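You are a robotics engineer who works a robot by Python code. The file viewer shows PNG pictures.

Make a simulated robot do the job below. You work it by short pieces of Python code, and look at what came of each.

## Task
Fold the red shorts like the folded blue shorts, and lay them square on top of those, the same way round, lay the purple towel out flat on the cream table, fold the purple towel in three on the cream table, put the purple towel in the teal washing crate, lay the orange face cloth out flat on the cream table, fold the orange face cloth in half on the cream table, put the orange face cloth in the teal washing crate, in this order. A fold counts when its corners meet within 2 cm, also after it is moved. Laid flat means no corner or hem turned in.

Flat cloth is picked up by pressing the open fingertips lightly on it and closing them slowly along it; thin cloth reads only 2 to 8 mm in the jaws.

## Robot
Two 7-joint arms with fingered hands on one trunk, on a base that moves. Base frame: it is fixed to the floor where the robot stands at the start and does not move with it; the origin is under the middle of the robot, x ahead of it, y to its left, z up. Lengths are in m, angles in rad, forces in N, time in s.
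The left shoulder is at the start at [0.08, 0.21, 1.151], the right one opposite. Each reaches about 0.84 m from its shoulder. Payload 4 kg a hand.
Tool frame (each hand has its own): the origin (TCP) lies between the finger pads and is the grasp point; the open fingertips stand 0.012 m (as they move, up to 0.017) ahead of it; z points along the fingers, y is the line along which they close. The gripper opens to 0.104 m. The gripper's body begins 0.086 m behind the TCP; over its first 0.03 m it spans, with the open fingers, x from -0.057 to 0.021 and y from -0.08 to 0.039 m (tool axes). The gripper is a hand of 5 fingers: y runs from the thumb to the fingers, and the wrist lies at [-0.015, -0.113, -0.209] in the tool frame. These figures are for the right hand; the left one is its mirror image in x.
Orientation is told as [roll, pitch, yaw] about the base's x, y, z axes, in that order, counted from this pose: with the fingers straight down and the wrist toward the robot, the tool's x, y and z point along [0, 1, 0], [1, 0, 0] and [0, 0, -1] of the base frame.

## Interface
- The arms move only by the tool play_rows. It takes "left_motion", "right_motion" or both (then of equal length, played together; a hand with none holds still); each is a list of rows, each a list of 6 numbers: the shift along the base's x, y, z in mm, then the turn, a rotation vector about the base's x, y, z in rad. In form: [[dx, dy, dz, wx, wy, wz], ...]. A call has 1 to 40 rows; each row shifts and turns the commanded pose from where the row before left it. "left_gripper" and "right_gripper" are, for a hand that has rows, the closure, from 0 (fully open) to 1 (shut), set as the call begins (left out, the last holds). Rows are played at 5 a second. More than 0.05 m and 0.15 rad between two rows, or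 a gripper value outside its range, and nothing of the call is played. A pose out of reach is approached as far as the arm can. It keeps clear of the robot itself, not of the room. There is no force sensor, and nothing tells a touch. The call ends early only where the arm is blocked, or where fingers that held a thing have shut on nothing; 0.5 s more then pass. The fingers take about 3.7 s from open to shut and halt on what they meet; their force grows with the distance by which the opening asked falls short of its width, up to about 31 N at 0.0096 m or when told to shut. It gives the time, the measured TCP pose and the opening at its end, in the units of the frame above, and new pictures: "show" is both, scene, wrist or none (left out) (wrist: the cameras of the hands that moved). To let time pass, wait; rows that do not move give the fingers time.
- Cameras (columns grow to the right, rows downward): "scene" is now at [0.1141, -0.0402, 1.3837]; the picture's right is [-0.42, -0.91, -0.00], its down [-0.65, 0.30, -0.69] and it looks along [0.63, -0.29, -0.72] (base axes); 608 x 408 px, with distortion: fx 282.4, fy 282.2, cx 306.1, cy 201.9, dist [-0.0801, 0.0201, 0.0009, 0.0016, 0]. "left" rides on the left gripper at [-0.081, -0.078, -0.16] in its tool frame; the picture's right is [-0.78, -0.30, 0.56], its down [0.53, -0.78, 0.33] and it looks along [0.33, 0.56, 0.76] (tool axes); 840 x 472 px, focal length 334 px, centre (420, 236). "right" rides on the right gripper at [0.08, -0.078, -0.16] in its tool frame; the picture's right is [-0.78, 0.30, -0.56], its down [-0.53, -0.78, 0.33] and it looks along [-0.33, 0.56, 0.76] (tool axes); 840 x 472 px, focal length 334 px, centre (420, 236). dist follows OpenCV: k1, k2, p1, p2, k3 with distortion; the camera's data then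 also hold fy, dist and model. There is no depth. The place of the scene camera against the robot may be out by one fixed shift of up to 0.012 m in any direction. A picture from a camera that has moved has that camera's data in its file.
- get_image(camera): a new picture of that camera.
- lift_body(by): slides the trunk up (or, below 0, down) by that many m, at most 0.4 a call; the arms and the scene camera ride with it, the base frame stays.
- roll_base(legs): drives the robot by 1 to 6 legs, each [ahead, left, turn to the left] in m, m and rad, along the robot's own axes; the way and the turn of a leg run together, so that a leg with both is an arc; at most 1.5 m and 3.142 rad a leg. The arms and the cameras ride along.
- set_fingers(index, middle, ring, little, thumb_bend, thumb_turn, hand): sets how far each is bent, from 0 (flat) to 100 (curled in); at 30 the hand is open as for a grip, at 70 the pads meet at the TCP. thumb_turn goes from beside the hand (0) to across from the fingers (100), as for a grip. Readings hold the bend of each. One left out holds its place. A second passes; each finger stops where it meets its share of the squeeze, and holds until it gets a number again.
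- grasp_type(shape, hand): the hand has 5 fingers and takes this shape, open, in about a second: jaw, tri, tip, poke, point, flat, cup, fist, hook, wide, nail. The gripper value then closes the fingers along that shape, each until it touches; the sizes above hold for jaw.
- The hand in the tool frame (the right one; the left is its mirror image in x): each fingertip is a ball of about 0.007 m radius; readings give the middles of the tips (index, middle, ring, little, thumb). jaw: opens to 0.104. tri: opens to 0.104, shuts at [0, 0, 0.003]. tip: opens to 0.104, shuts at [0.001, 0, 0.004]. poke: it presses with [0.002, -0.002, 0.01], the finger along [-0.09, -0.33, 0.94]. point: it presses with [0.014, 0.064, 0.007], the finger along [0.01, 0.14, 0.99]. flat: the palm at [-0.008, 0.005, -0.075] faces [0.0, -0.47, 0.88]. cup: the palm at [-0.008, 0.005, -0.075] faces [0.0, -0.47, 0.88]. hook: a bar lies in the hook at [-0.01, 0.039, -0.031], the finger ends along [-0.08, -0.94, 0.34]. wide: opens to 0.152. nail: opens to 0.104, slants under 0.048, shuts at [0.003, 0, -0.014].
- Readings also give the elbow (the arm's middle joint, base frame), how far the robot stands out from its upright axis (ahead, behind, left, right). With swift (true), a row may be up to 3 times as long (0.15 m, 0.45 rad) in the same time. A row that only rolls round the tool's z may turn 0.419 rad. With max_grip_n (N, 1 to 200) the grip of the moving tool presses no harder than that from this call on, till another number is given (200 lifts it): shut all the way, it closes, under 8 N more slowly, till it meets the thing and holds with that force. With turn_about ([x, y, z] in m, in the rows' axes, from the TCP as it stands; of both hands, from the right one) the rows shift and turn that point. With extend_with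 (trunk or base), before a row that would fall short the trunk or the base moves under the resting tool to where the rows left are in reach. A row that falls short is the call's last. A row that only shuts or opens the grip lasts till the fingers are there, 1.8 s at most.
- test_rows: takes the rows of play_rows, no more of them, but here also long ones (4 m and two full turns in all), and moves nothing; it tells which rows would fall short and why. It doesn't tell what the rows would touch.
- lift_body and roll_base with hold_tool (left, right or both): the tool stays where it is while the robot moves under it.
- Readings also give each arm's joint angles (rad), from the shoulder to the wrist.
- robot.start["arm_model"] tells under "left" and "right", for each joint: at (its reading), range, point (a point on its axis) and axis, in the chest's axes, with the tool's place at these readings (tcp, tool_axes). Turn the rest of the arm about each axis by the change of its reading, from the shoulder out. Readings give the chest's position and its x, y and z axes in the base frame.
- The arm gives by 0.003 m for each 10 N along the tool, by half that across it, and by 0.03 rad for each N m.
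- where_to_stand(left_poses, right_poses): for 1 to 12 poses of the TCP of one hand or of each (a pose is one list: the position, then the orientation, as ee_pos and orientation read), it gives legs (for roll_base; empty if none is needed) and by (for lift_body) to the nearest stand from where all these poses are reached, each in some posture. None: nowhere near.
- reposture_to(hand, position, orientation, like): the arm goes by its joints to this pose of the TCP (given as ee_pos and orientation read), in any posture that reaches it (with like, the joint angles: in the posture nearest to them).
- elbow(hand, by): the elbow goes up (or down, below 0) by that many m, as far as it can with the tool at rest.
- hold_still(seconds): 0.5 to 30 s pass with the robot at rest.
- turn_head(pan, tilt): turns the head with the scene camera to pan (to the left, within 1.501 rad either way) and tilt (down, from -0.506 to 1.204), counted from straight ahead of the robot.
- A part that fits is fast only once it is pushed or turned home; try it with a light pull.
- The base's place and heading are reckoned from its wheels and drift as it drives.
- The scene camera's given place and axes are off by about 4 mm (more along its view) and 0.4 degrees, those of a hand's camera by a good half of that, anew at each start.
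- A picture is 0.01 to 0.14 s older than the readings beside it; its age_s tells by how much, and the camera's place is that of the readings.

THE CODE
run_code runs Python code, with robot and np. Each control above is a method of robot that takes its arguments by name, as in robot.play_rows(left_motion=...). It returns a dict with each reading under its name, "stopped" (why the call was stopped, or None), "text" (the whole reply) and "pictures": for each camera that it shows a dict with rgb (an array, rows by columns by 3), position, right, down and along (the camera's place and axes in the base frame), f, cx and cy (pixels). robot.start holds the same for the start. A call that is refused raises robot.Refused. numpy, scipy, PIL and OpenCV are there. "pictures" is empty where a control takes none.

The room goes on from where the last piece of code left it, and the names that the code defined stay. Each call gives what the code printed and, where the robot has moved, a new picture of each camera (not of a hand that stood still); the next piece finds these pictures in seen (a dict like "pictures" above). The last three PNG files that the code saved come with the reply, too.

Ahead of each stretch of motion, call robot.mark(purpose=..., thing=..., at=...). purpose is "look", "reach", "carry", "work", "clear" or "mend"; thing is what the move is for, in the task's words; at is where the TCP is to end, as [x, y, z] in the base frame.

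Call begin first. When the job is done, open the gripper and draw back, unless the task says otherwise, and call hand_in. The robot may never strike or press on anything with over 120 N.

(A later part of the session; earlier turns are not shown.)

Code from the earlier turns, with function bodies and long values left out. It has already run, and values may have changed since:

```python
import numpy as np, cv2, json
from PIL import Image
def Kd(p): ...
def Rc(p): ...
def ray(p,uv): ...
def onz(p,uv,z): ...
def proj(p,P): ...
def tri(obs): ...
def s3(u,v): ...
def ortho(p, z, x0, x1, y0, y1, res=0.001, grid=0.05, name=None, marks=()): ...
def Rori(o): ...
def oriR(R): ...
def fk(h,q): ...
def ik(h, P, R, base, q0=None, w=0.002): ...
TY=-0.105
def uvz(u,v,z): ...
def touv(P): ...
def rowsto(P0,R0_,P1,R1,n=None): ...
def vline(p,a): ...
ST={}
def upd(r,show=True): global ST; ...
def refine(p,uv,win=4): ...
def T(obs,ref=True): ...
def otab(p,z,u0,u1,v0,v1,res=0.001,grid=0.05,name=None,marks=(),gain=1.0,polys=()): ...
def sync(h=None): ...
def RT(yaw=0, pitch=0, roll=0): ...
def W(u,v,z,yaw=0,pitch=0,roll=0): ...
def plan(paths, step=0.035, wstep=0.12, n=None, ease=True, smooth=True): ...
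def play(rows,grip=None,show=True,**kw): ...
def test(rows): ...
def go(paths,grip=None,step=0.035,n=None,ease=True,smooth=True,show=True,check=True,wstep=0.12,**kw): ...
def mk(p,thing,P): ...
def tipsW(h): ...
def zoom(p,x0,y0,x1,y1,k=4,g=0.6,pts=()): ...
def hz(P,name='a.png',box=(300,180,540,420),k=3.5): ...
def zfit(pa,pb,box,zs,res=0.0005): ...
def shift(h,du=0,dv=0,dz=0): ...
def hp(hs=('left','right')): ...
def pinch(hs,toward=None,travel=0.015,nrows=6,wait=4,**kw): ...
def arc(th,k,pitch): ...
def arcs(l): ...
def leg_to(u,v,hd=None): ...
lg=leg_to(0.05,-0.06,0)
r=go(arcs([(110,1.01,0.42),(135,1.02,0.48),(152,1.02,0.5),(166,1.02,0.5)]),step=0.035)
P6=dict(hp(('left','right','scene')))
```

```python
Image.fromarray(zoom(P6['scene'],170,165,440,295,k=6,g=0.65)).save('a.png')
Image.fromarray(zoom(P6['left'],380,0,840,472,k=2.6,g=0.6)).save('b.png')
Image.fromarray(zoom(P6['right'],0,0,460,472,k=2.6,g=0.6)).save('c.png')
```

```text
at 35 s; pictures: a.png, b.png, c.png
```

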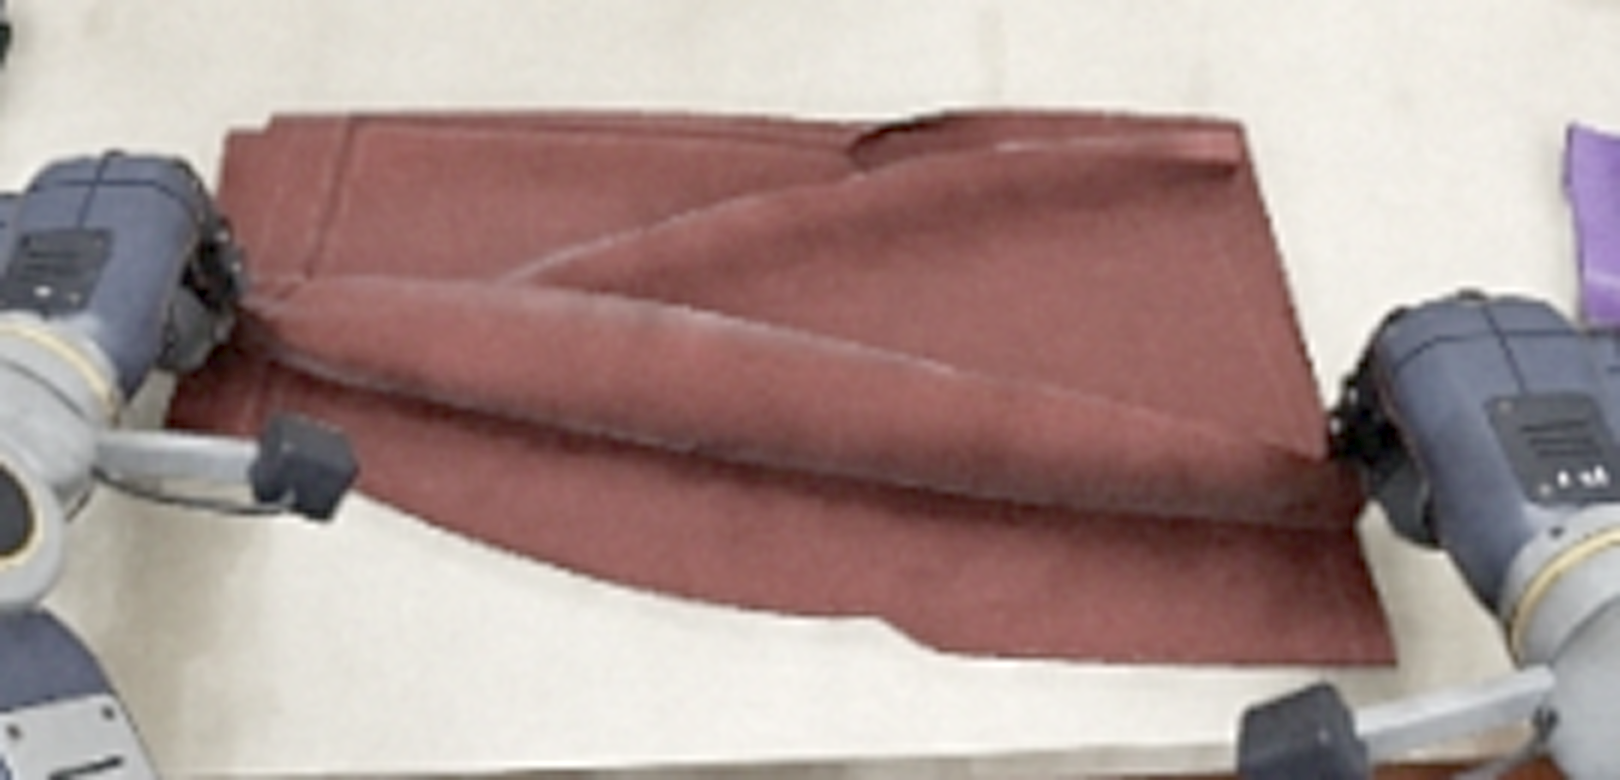

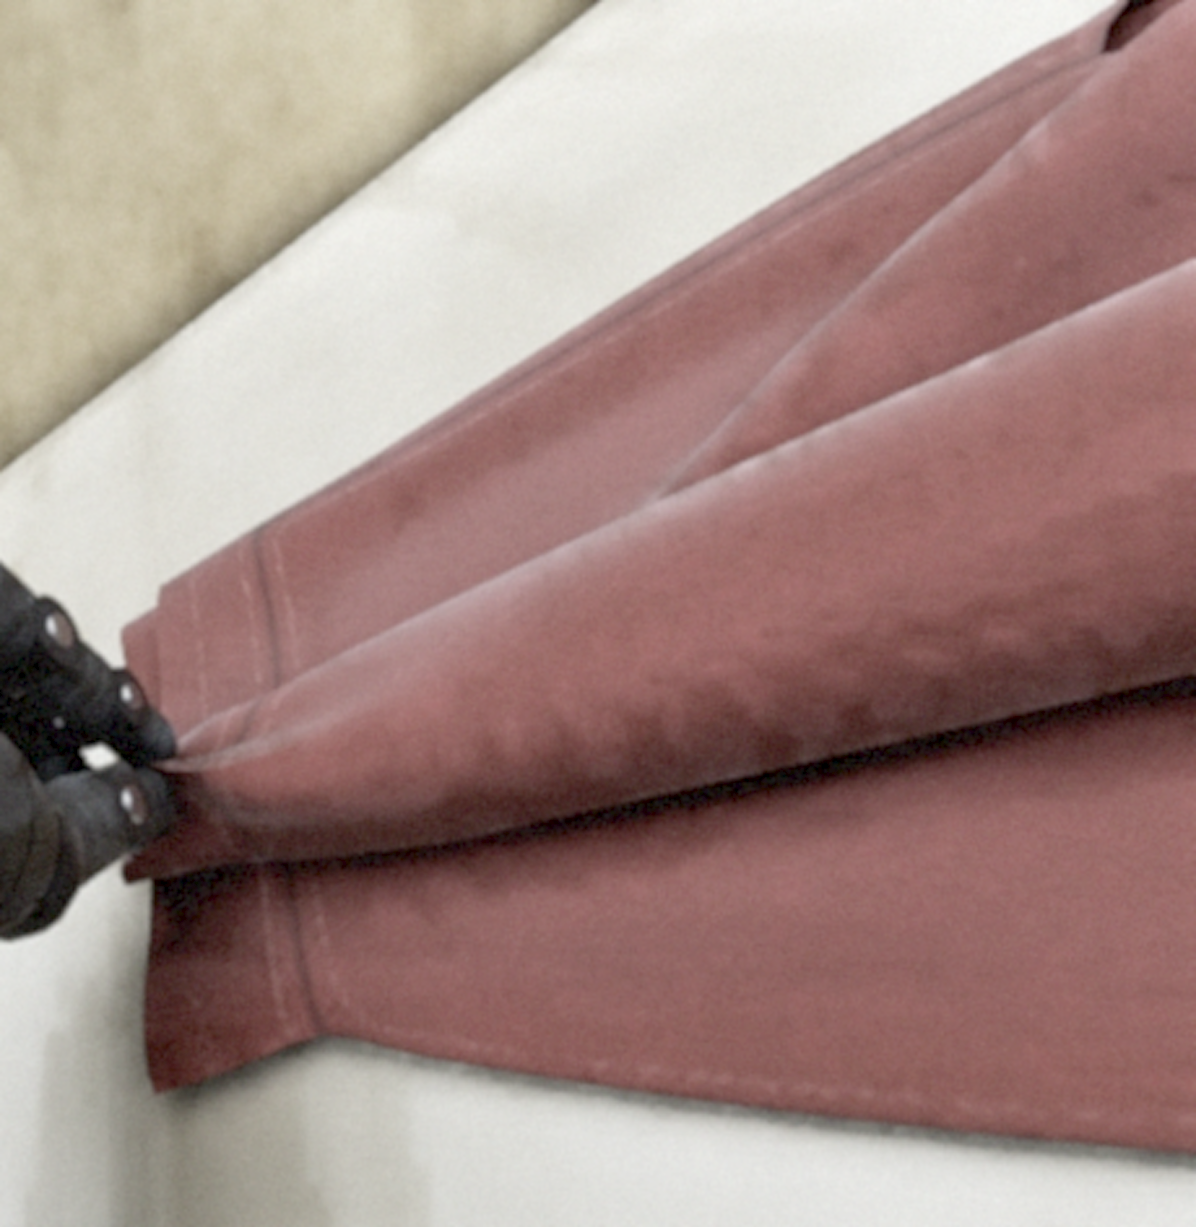

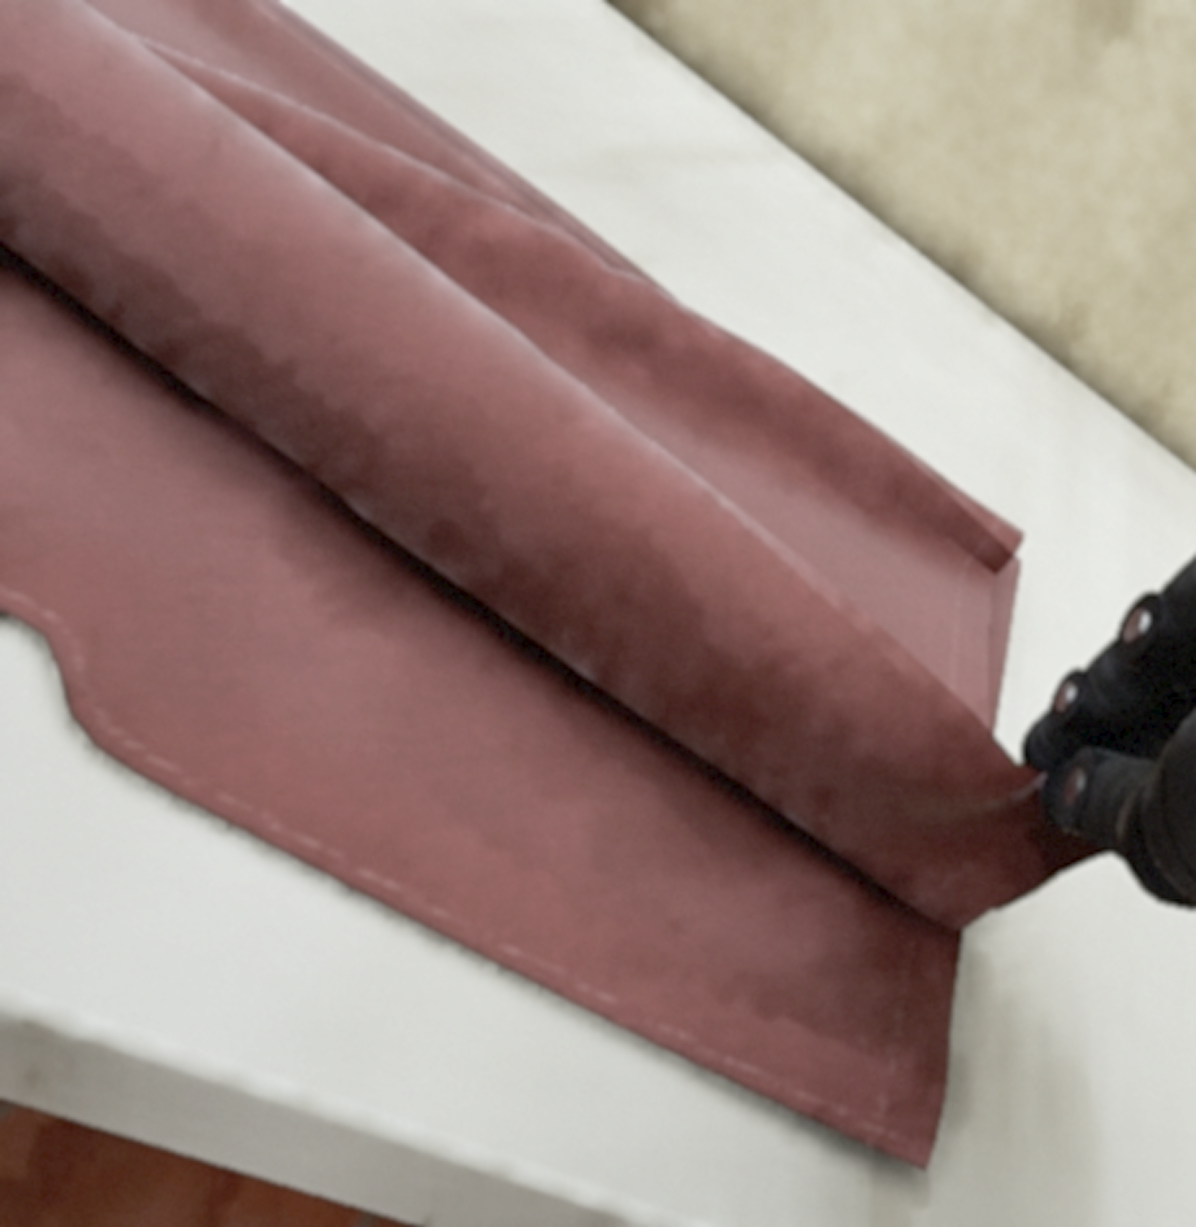

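```python
def zc(x,y,x0,y0,k): return ((x+.5)/k-.5+x0,(y+.5)/k-.5+y0)
a,b,c=P6['scene'],P6['right'],P6['left']
fa=lambda x,y:zc(x,y,170,165,6);fb=lambda x,y:zc(x,y,0,0,2.6);fc=lambda x,y:zc(x,y,380,0,2.6)
print('near hem corner');T([(a,fa(1395,664)),(b,fb(925,1168))],False)
print('notch');T([(a,fa(940,651)),(b,fb(90,738))],False)
print('ridge near end');T([(a,fa(1235,172)),(b,fb(1000,570))],False)
print('ridge top end');T([(a,fa(1238,127)),(b,fb(1021,537))],False)
print('waist steps');T([(a,fa(230,131)),(c,fc(122,633))],False);T([(a,fa(274,115)),(c,fc(162,588))],False);T([(a,fa(353,118)),(c,fc(258,535))],False)
print('near waist corner');T([(a,fa(165,425)),(c,fc(157,1092))],False)
print('crotch');T([(a,fa(850,152)),(c,fc(1104,45))],False)
print(touv(onz(b,fb(925,1168),0.804)),touv(onz(c,fc(157,1092),0.804)),touv(onz(b,fb(1018,560),0.804)),touv(onz(b,fb(958,930),0.804)))
otab(b,0.807,0.4,0.85,-0.36,0.1,res=0.0005,name='a.png',gain=1.6);
otab(c,0.807,0.45,0.85,-0.2,0.26,res=0.0005,name='b.png',gain=1.6);
Image.fromarray(np.hstack([zoom(b,340,170,440,270,k=8),zoom(c,400,190,500,290,k=8)])).save('c.png')
```

```text
near hem corner
[ 0.4335 -0.2824] 0.8382 [0.0011, 0.0011]
notch
[ 0.4685 -0.1287] 0.8019 [0.0026, 0.0026]
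ridge near end
[ 0.6846 -0.2845] 0.8204 [0.0009, 0.0009]
ridge top end
[ 0.7024 -0.2871] 0.8312 [0.0003, 0.0003]
waist steps
[0.7413 0.1779] 0.8162 [0.002, 0.002]
[0.7462 0.1566] 0.8202 [0.0023, 0.0023]
[0.7409 0.1173] 0.8199 [0.0035, 0.0035]
near waist corner
[0.5857 0.1861] 0.7947 [0.0026, 0.0026]
crotch
[ 0.7082 -0.1103] 0.8186 [0.0, 0.0]
[ 0.4534 -0.3011] [0.576  0.1783] [ 0.7388 -0.3029] [ 0.5157 -0.3004]
at 35 s; pictures: a.png, b.png, c.png
```

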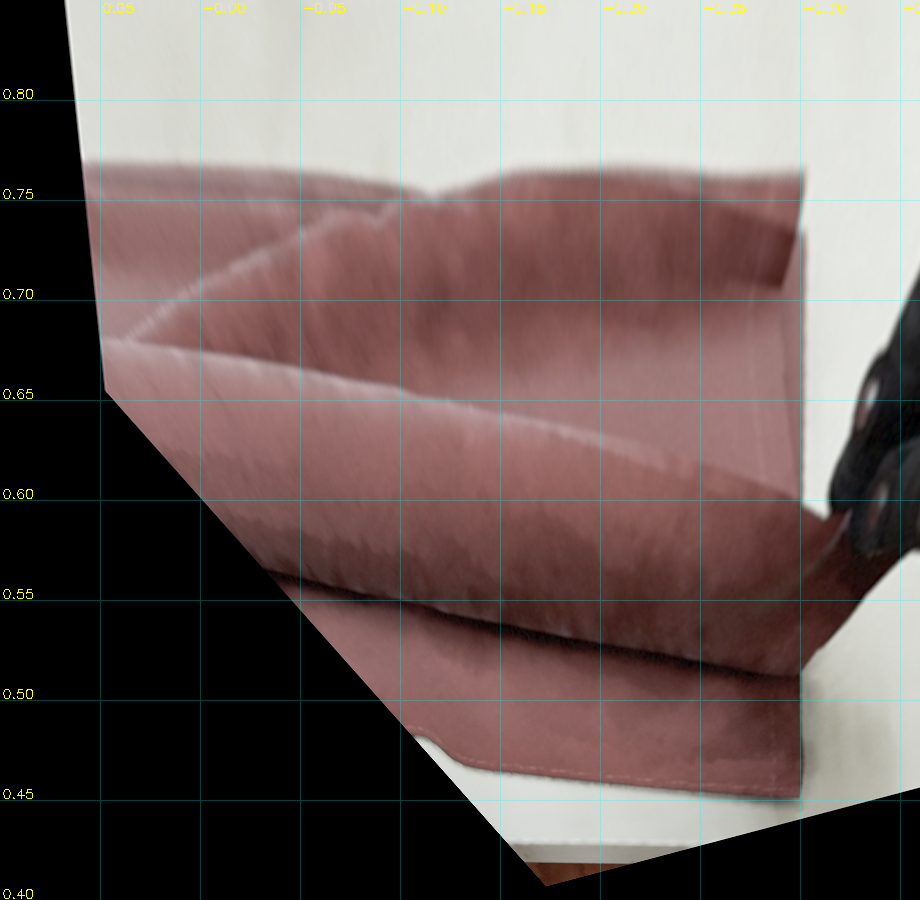

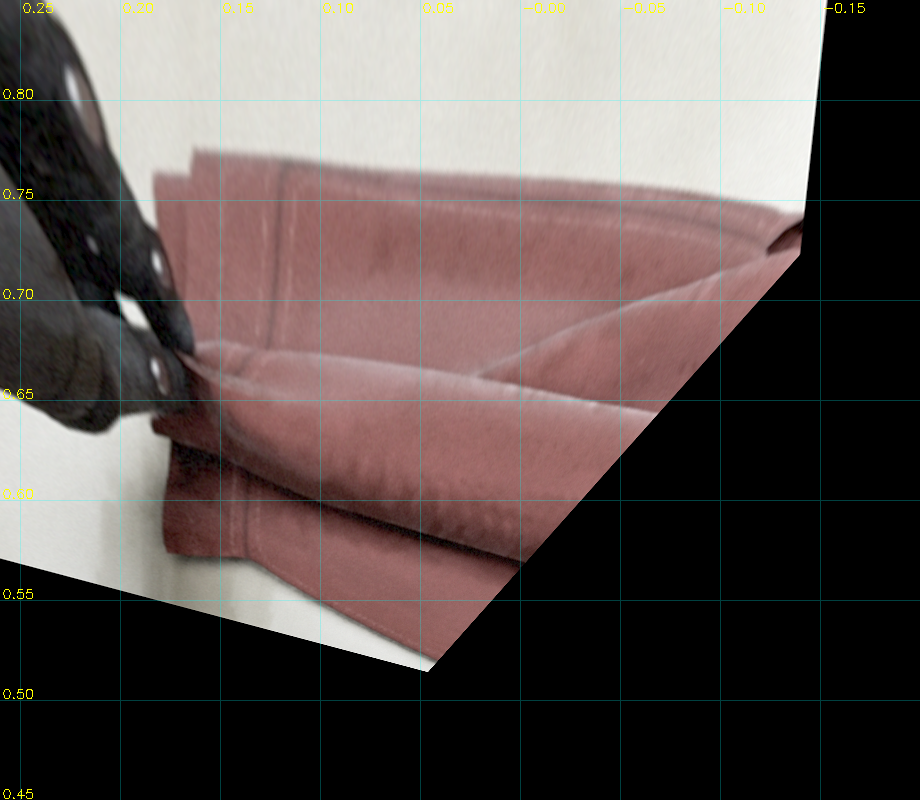

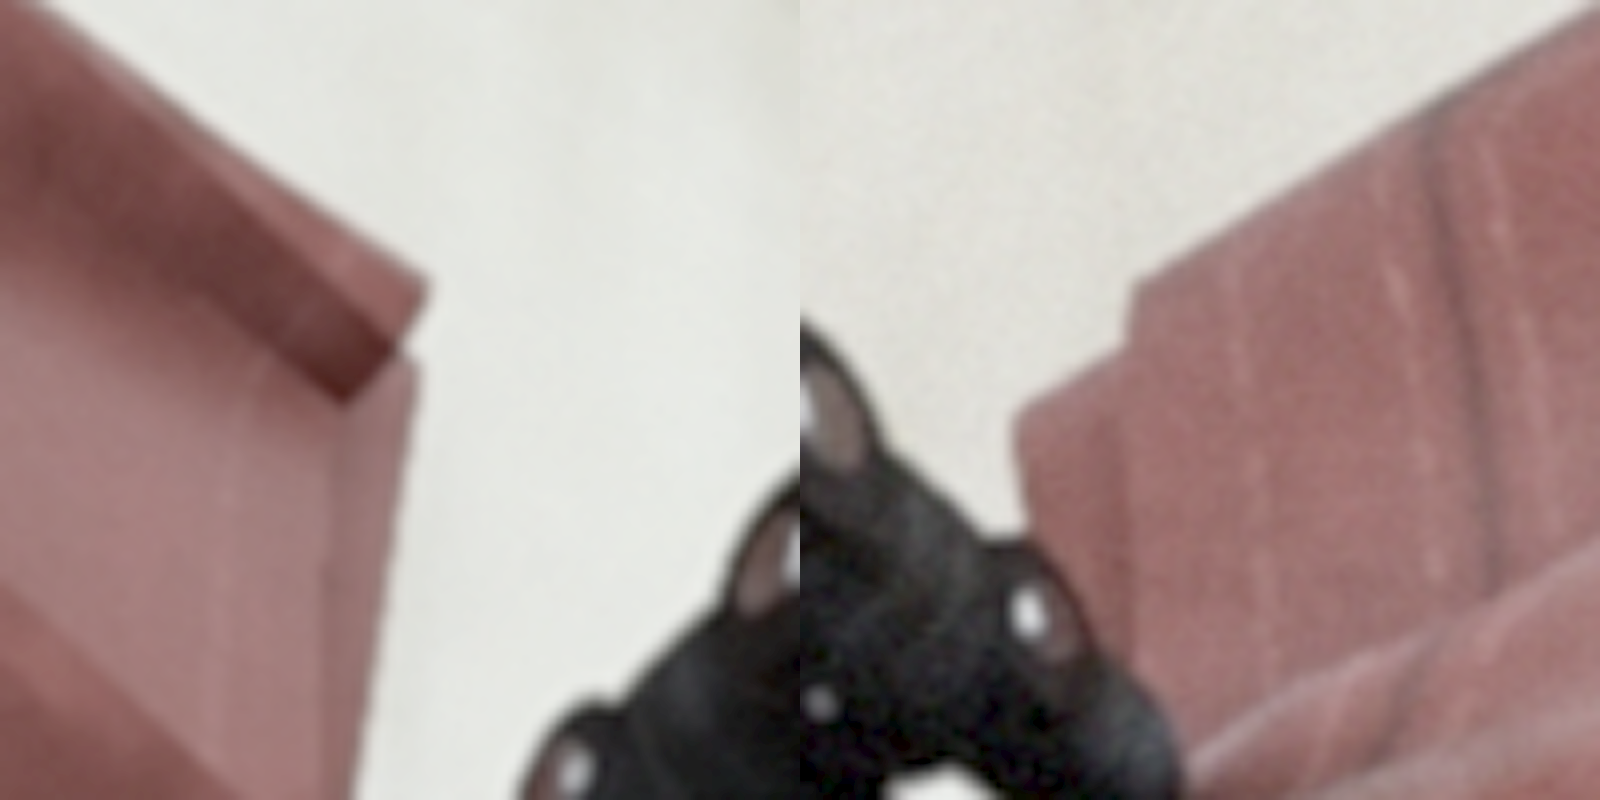

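```python
mk('mend','red shorts',uvz(0.475,-0.281,0.828))
rows=plan({'left':[W(0.603,0.151,0.828,0,0.2)],'right':[W(0.475,-0.281,0.828,0,0.2)]},step=0.02)
print(test(rows))
rows2=plan({'left':[W(0.603,0.151,0.828,0,0.2),W(0.61,0.155,0.89,0,0.1)],'right':[W(0.475,-0.281,0.828,0,0.2),W(0.49,-0.285,0.89,0,0.1)]},step=0.02)
print(test(rows2))
```

```text
every row is in reach
every row is in reach
at 35 s; pictures: scene
```

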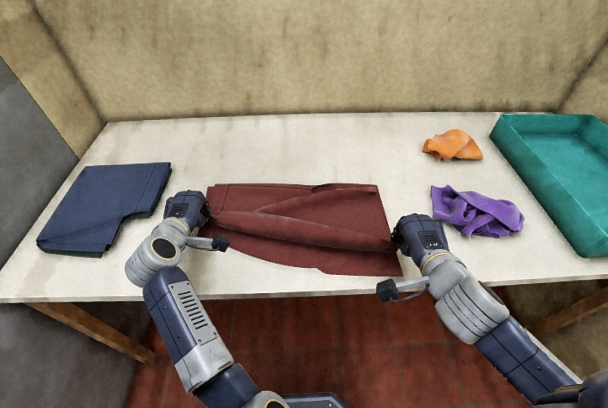

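```python
r=play(rows,show=False)
r=play({h:[[0]*6]*3+[[0,0,6,0,0,0],[0,0,12,0,0,0],[0,0,12,0,0,0],[0,0,6,0,0,0]] for h in('left','right')},{'left':0.68,'right':0.68})
P7=hp(('left','right','scene'));hz(P7,box=(280,160,560,440),k=3)
otab(P7['scene'],0.81,0.38,0.9,-0.45,0.3,res=0.0006,name='b.png',gain=1.4);
```

```text
t 39.5 stopped None base [0.0473, -0.0678, -0.107] chest z 1.1518
  left uv [0.6026 0.1514] z 0.864 ori [-0.002, -0.199, -0.103] gap 0.0325 elbow [0.244, -0.053, 0.936] q [-0.902, 0.778, 1.367, 1.845, -0.269, -1.253, -0.712]
  right uv [ 0.4755 -0.2815] z 0.863 ori [0.002, -0.201, -0.106] gap 0.0339 elbow [0.073, -0.526, 0.9761] q [1.513, 0.922, -1.901, 2.272, 0.255, -1.173, 0.866]
  err left [-0.4  0.4  0. ] [-0.002  0.001  0.002] bend [57.0, 57.0, 57.0, 57.0, 57.0, 100.0] tips [[-0.0063, 0.0236, 0.0042], [0.0105, 0.0248, 0.0039], [0.0277, 0.0237, 0.0006], [0.0422, 0.0261, -0.0132], [0.0005, -0.0251, 0.0035]]
  err right [ 0.5 -0.6 -1. ] [ 0.002 -0.001 -0.001] bend [57.0, 57.0, 57.0, 58.0, 57.0, 100.0] tips [[0.0055, 0.0239, 0.0041], [-0.0116, 0.0243, 0.0043], [-0.028, 0.0237, -0.0004], [-0.0419, 0.0259, -0.0137], [-0.0002, -0.0246, 0.0034]]
at 40 s; pictures: scene, right, left, a.png, b.png
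```

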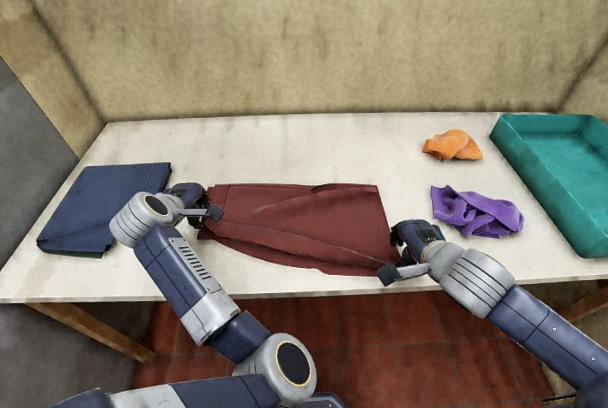

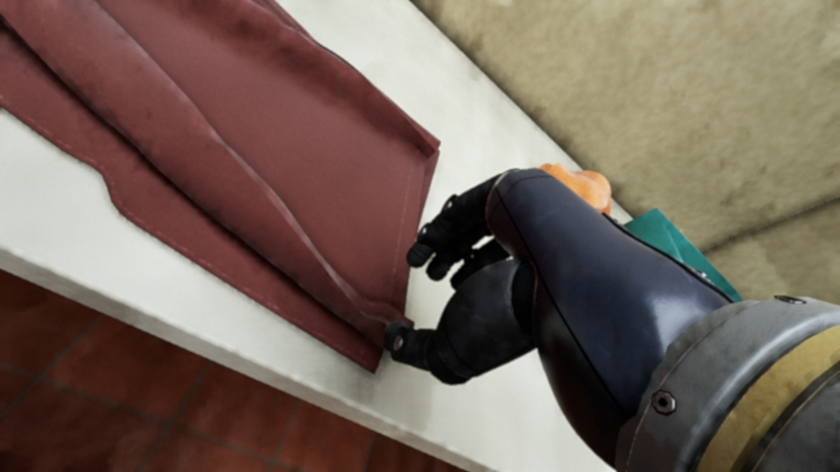

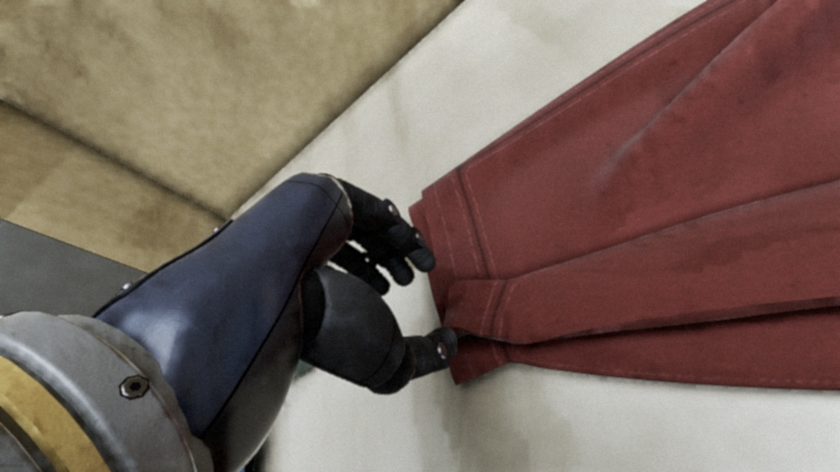

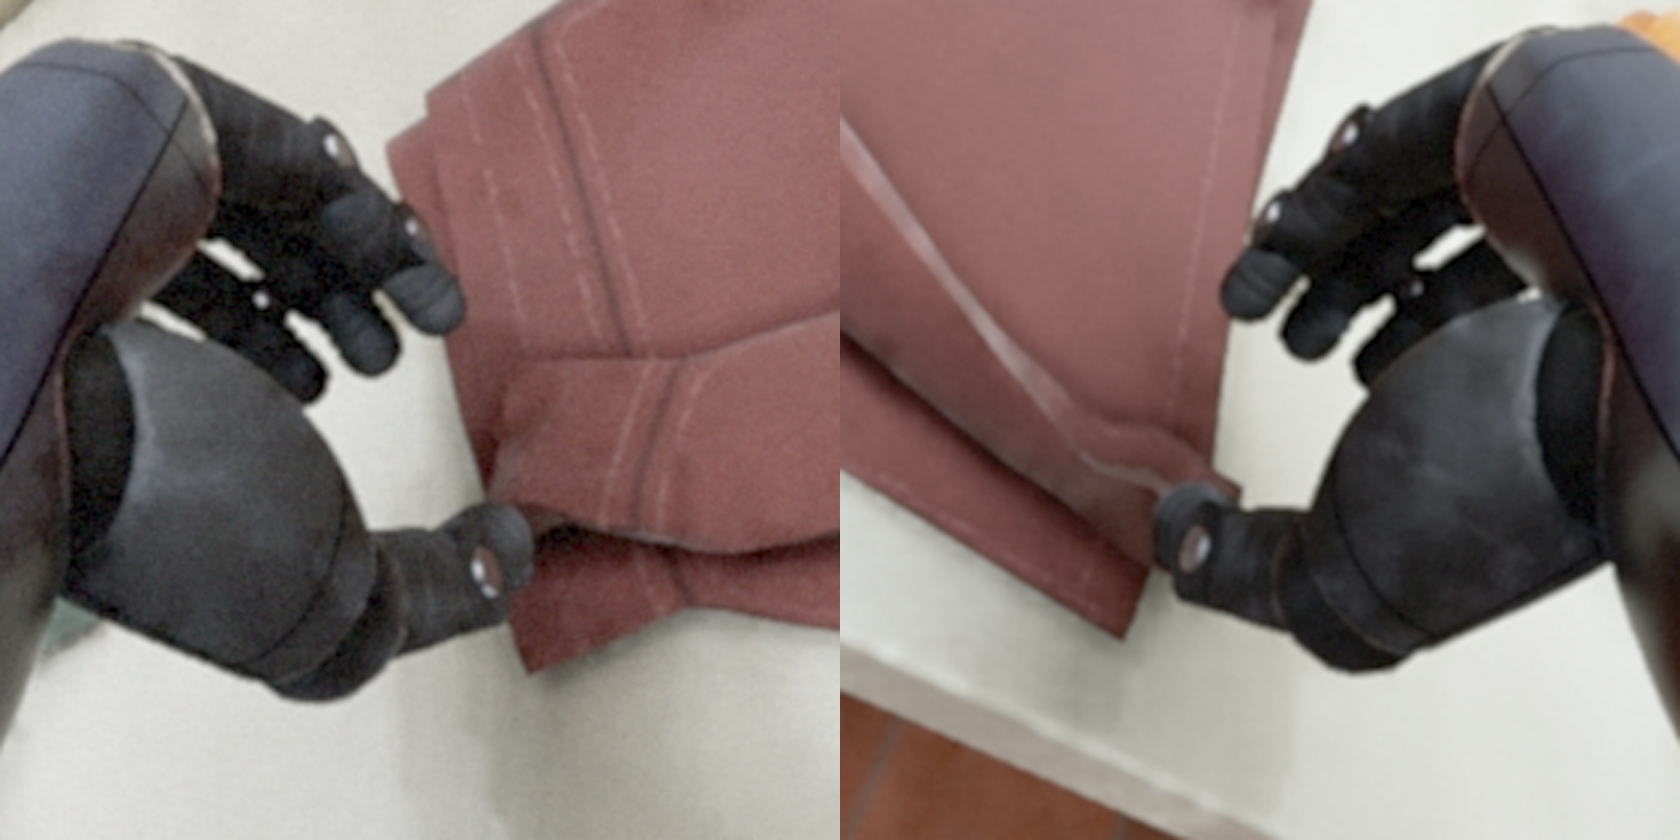

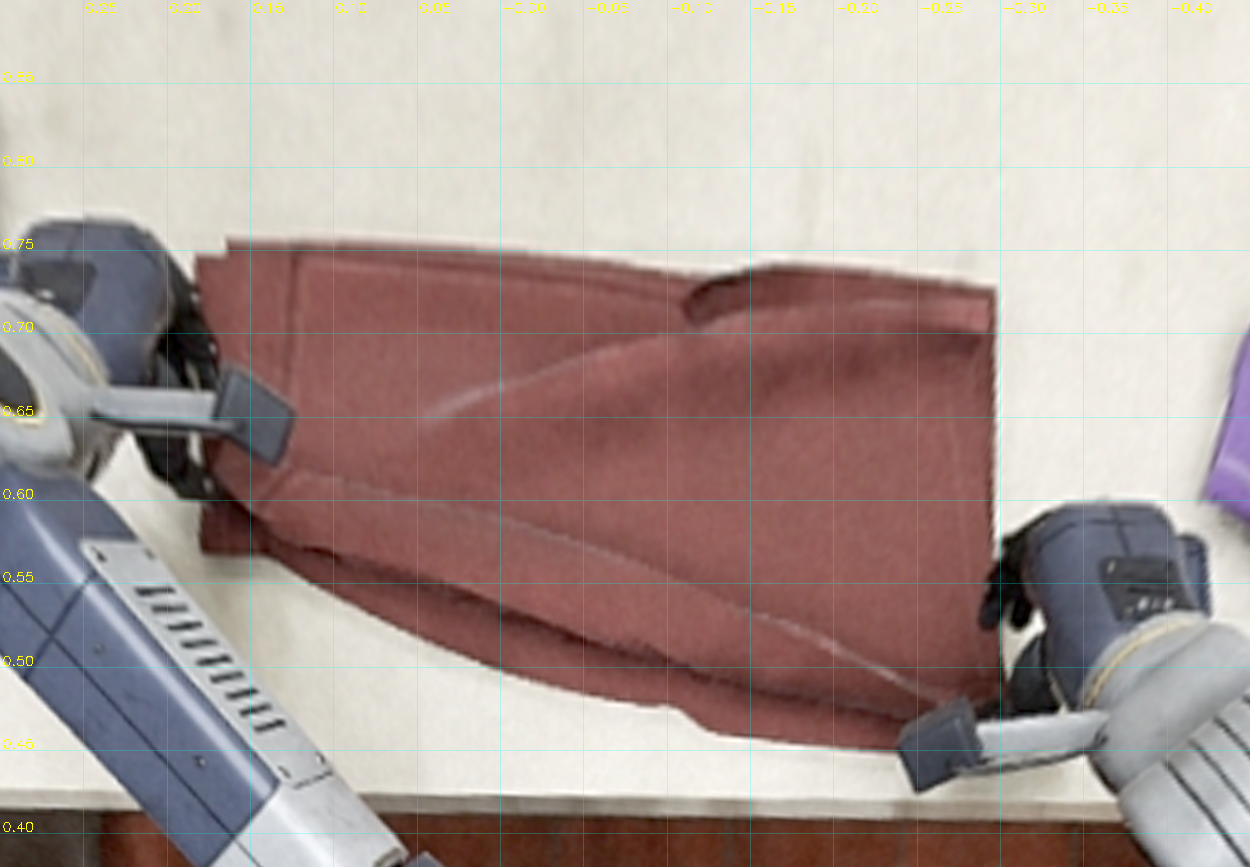

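```python
P7b=[hp(('left','right')) for _ in range(3)]
def avg(ps):
    p=dict(ps[0]);p['rgb']=np.mean([q['rgb'].astype(float) for q in ps],0).round().astype(np.uint8);return p
L=avg([q['left'] for q in P7b]);Rr=avg([q['right'] for q in P7b])
def enh(im):
    g=im[...,0].astype(float);m=(im[...,0].astype(int)-im[...,1]>25)
    lo,hi=np.percentile(g[m],[1,99.7]) if m.sum()>50 else (0,255)
    return np.clip((im.astype(float)-lo*0.8)/(hi-lo*0.8)*230,0,255).astype(np.uint8)
Image.fromarray(enh(zoom(L,420,220,660,400,k=6,g=1))).save('a.png')
Image.fromarray(enh(zoom(Rr,200,190,440,390,k=6,g=1))).save('b.png')
Image.fromarray(np.hstack([enh(otab(L,0.82,0.5,0.75,-0.05,0.22,res=0.0004)),enh(otab(Rr,0.82,0.42,0.67,-0.34,-0.05,res=0.0004))[:625]])).save('c.png')
```

```text
at 40 s; pictures: a.png, b.png, c.png
```

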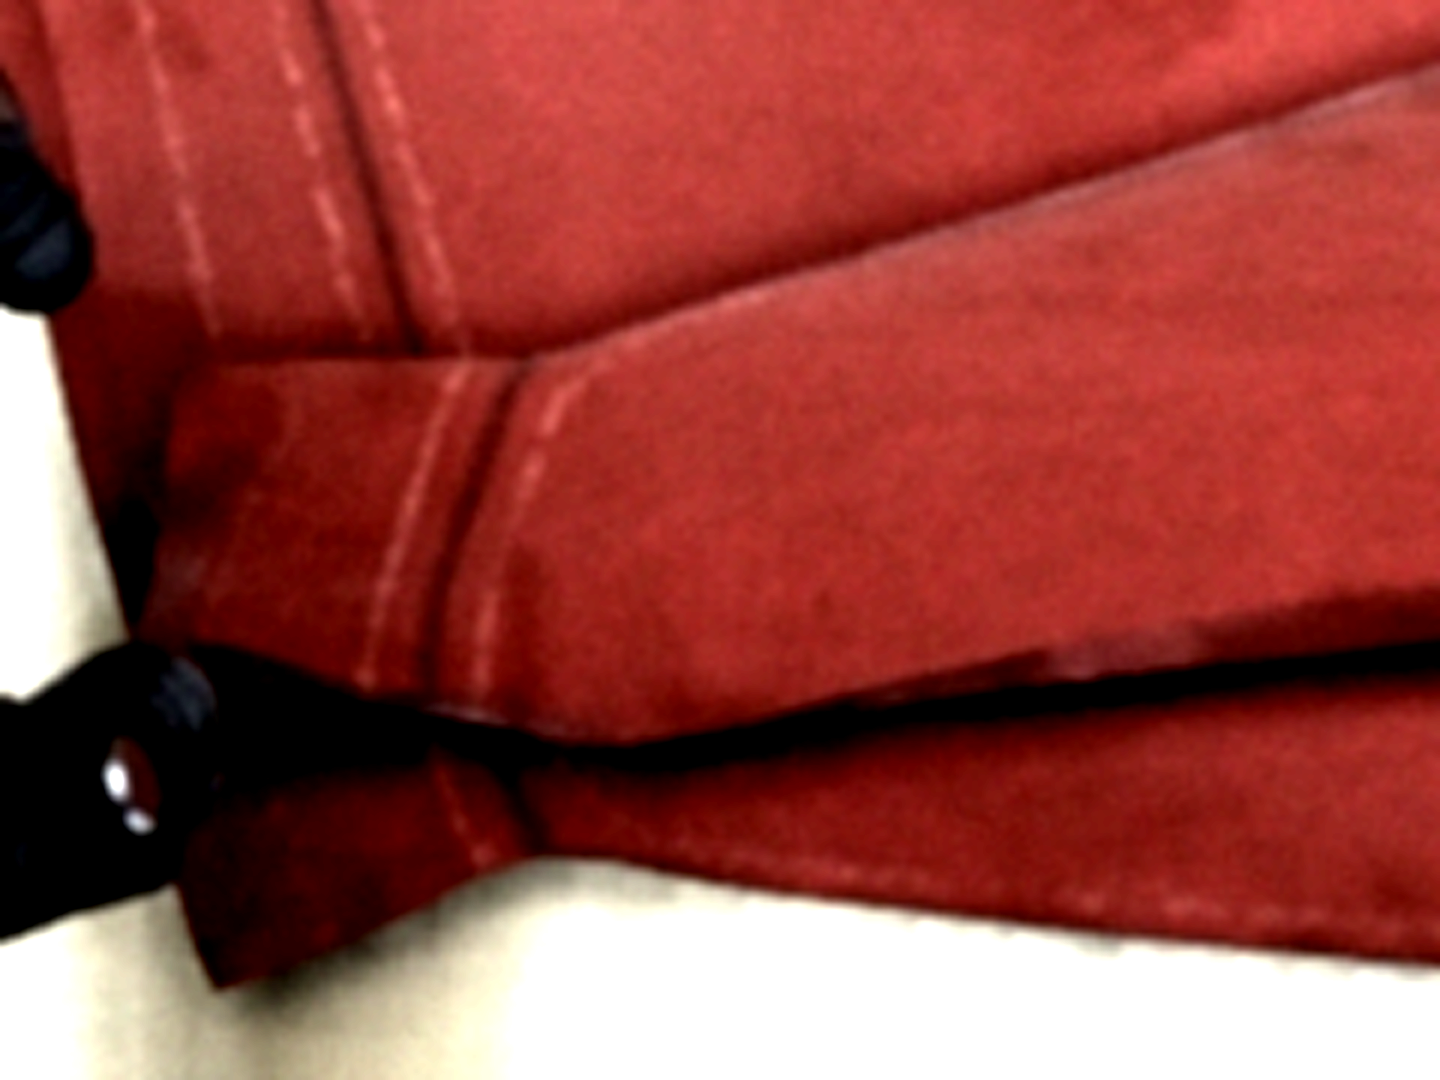

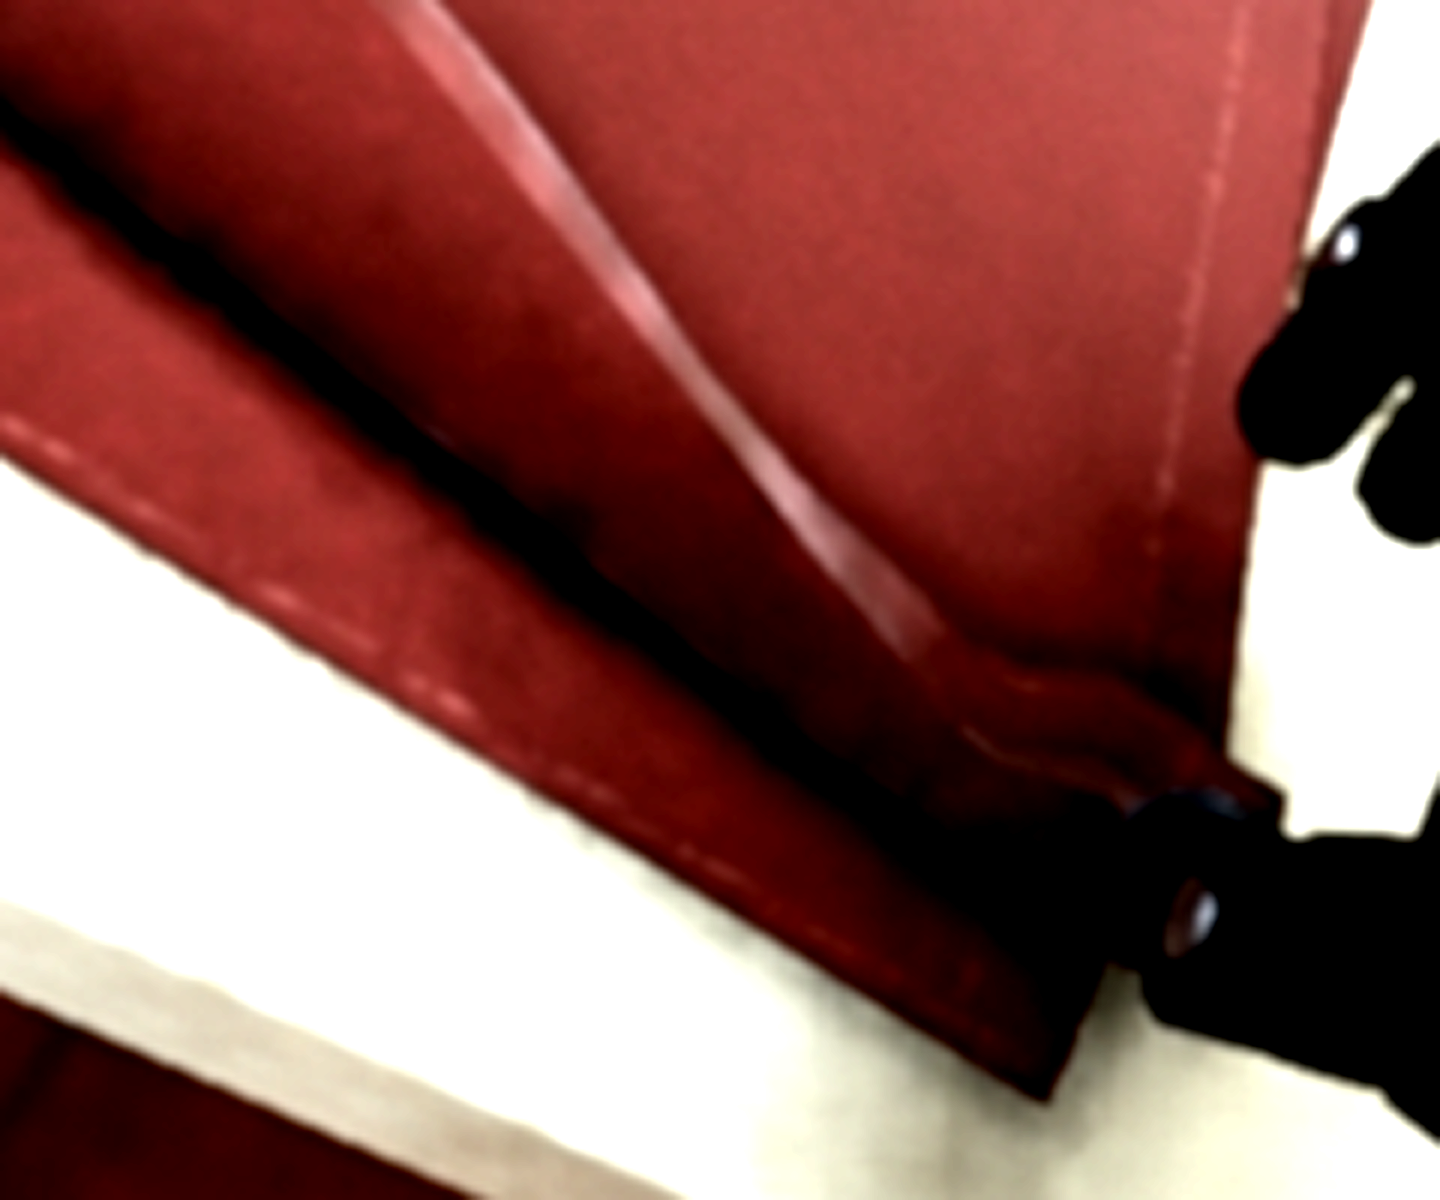

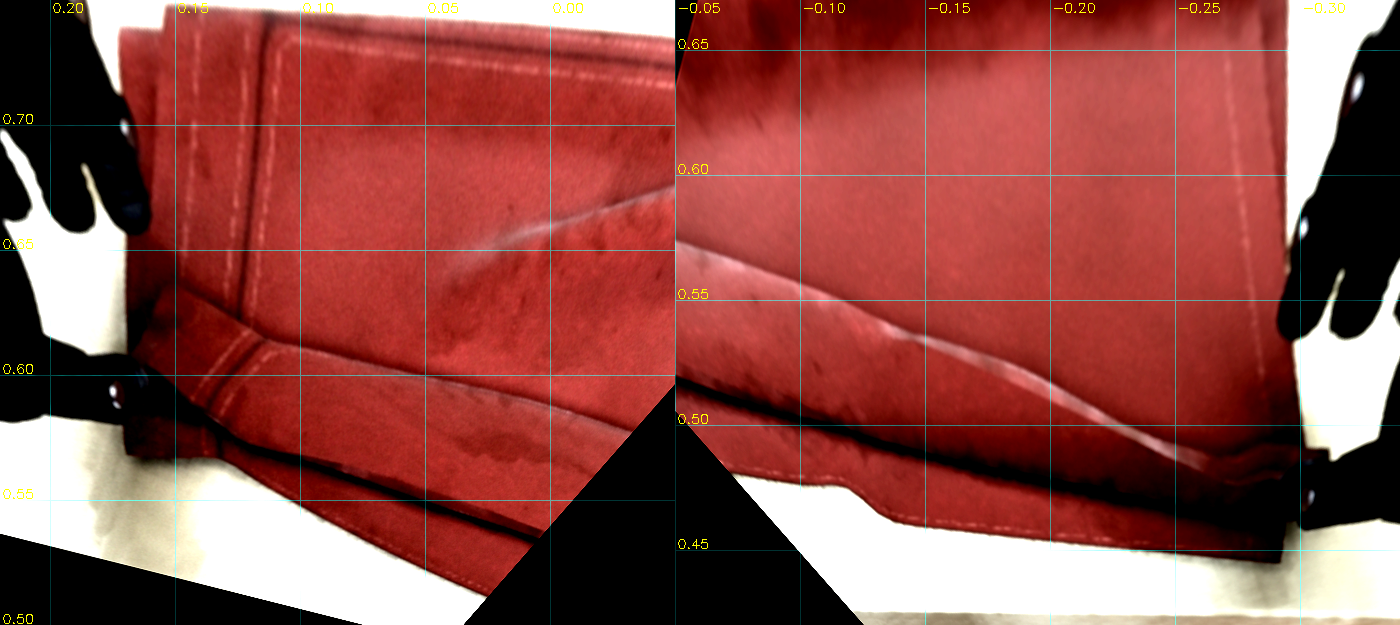

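```python
r=go({'left':[W(0.622,0.138,0.845,-0.3,0.05)],'right':[W(0.482,-0.288,0.845,0,0.1)]},step=0.02)
P8={h:avg([hp((h,))[h] for _ in range(3)]) for h in('left','right')}
hz(P8,box=(300,190,560,420),k=3.3)
```

```text
t 41.0 stopped None base [0.0473, -0.0679, -0.107] chest z 1.1518
  left uv [0.6219 0.1386] z 0.845 ori [0.017, -0.047, -0.408] gap 0.0325 elbow [0.294, -0.033, 0.947] q [-0.665, 0.845, 1.201, 1.614, -0.26, -1.45, -0.937]
  right uv [ 0.4826 -0.288 ] z 0.8444 ori [0.004, -0.101, -0.105] gap 0.0339 elbow [0.09, -0.53, 0.98] q [1.44, 0.944, -1.831, 2.182, 0.386, -1.199, 0.826]
  err left [-0.   0.7  0. ] [ 0.002 -0.    -0.003] bend [57.0, 57.0, 57.0, 57.0, 57.0, 100.0] tips [[-0.0063, 0.0236, 0.0042], [0.0105, 0.0248, 0.0039], [0.0277, 0.0237, 0.0006], [0.0422, 0.0261, -0.0132], [0.0005, -0.0251, 0.0035]]
  err right [ 0.6 -0.1 -0.6] [ 0.004 -0.001  0.   ] bend [57.0, 57.0, 57.0, 58.0, 57.0, 100.0] tips [[0.0055, 0.0239, 0.0041], [-0.0116, 0.0243, 0.0043], [-0.028, 0.0237, -0.0004], [-0.0419, 0.0259, -0.0137], [-0.0002, -0.0246, 0.0034]]
at 41 s; pictures: scene, right, left, a.png
```

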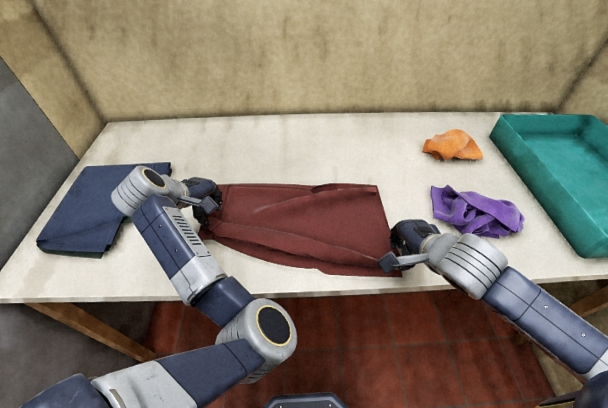

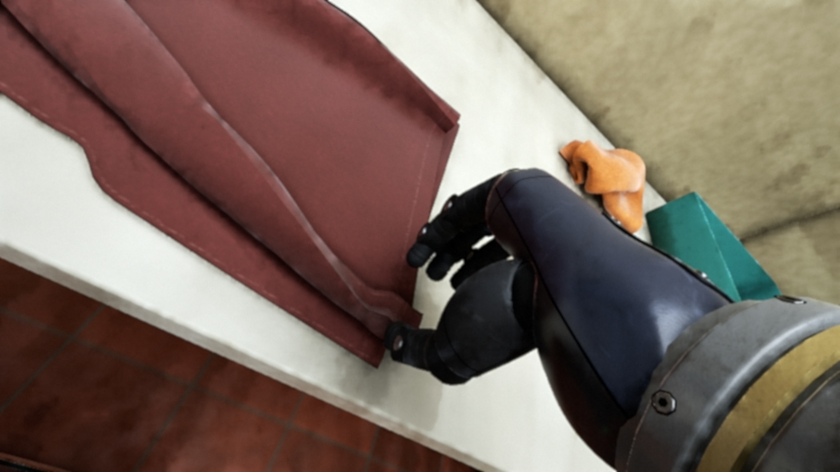

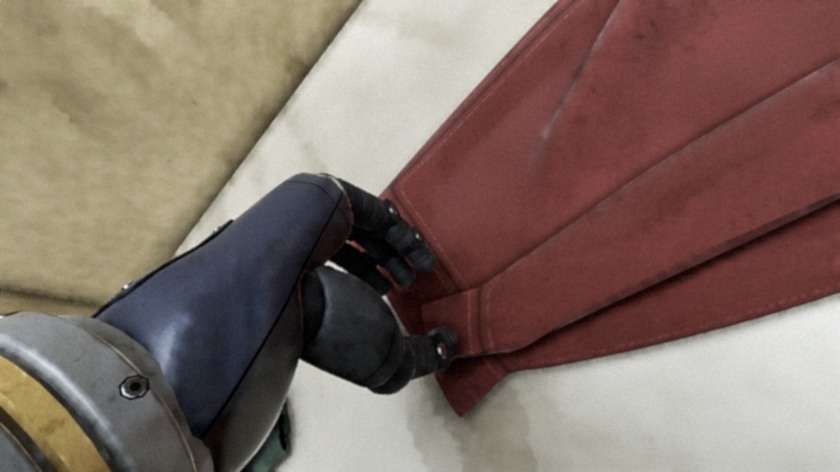

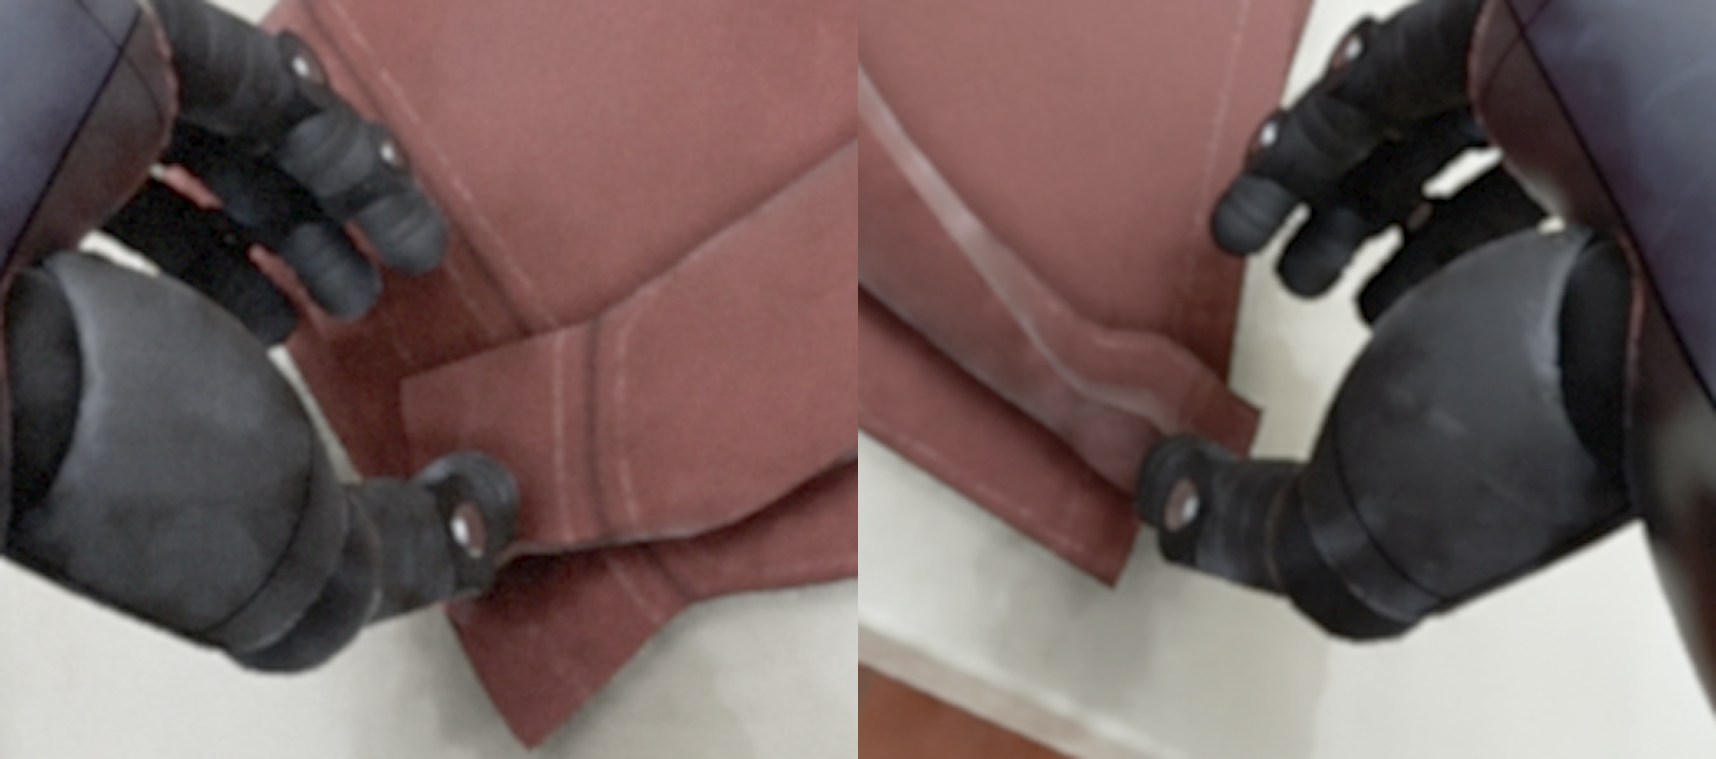

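```python
f8=lambda x,y:zc(x,y,300,190,3.3);f8r=lambda x,y:zc(x-858,y,300,190,3.3)
fL=lambda x,y:zc(x,y,420,220,6);fR=lambda x,y:zc(x,y,200,190,6)
print('flap band seam');T([(L,fL(525,362)),(P8['left'],f8(596,320))],False)
print('flap corner');T([(L,fL(185,368)),(P8['left'],f8(402,380))],False)
print('flap fold seam');T([(L,fL(428,700)),(P8['left'],f8(603,538))],False)
print('near corner');T([(L,fL(220,990)),(P8['left'],f8(530,750))],False)
print('R corner');T([(Rr,fR(1284,797)),(P8['right'],f8r(1262,412))],False)
print('R near corner');T([(Rr,fR(1047,1103)),(P8['right'],f8r(1114,589))],False)
for z in (0.815,0.825,0.835):
    print(z,touv(onz(P8['right'],f8r(1262,412),z)),touv(onz(P8['right'],f8r(1130,392),z)),touv(onz(P8['right'],f8r(1130,335),z)),touv(onz(P8['left'],f8(402,380),z)),touv(onz(P8['left'],f8(596,320),z)),touv(onz(P8['left'],f8(603,538),z)))
```

```text
flap band seam
[0.6187 0.1156] 0.8134 [0.0, 0.0]
flap corner
[0.6365 0.1517] 0.8214 [0.0002, 0.0002]
flap fold seam
[0.5896 0.141 ] 0.8113 [0.0004, 0.0004]
near corner
[0.5768 0.1807] 0.7983 [0.0003, 0.0003]
R corner
[ 0.4906 -0.3114] 0.8194 [0.0001, 0.0001]
R near corner
[ 0.451  -0.2985] 0.8061 [0.0002, 0.0002]
0.815 [ 0.4931 -0.3138] [ 0.4823 -0.2845] [ 0.493  -0.2805] [0.6409 0.154 ] [0.6179 0.1153] [0.588  0.1402]
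0.825 [ 0.4873 -0.308 ] [ 0.4772 -0.2803] [ 0.4872 -0.2765] [0.6341 0.1502] [0.6123 0.1136] [0.584  0.1372]
0.835 [ 0.4815 -0.3022] [ 0.472  -0.2761] [ 0.4814 -0.2725] [0.6273 0.1464] [0.6067 0.112 ] [0.5801 0.1341]
at 41 s; pictures: none, as the robot has not moved
```

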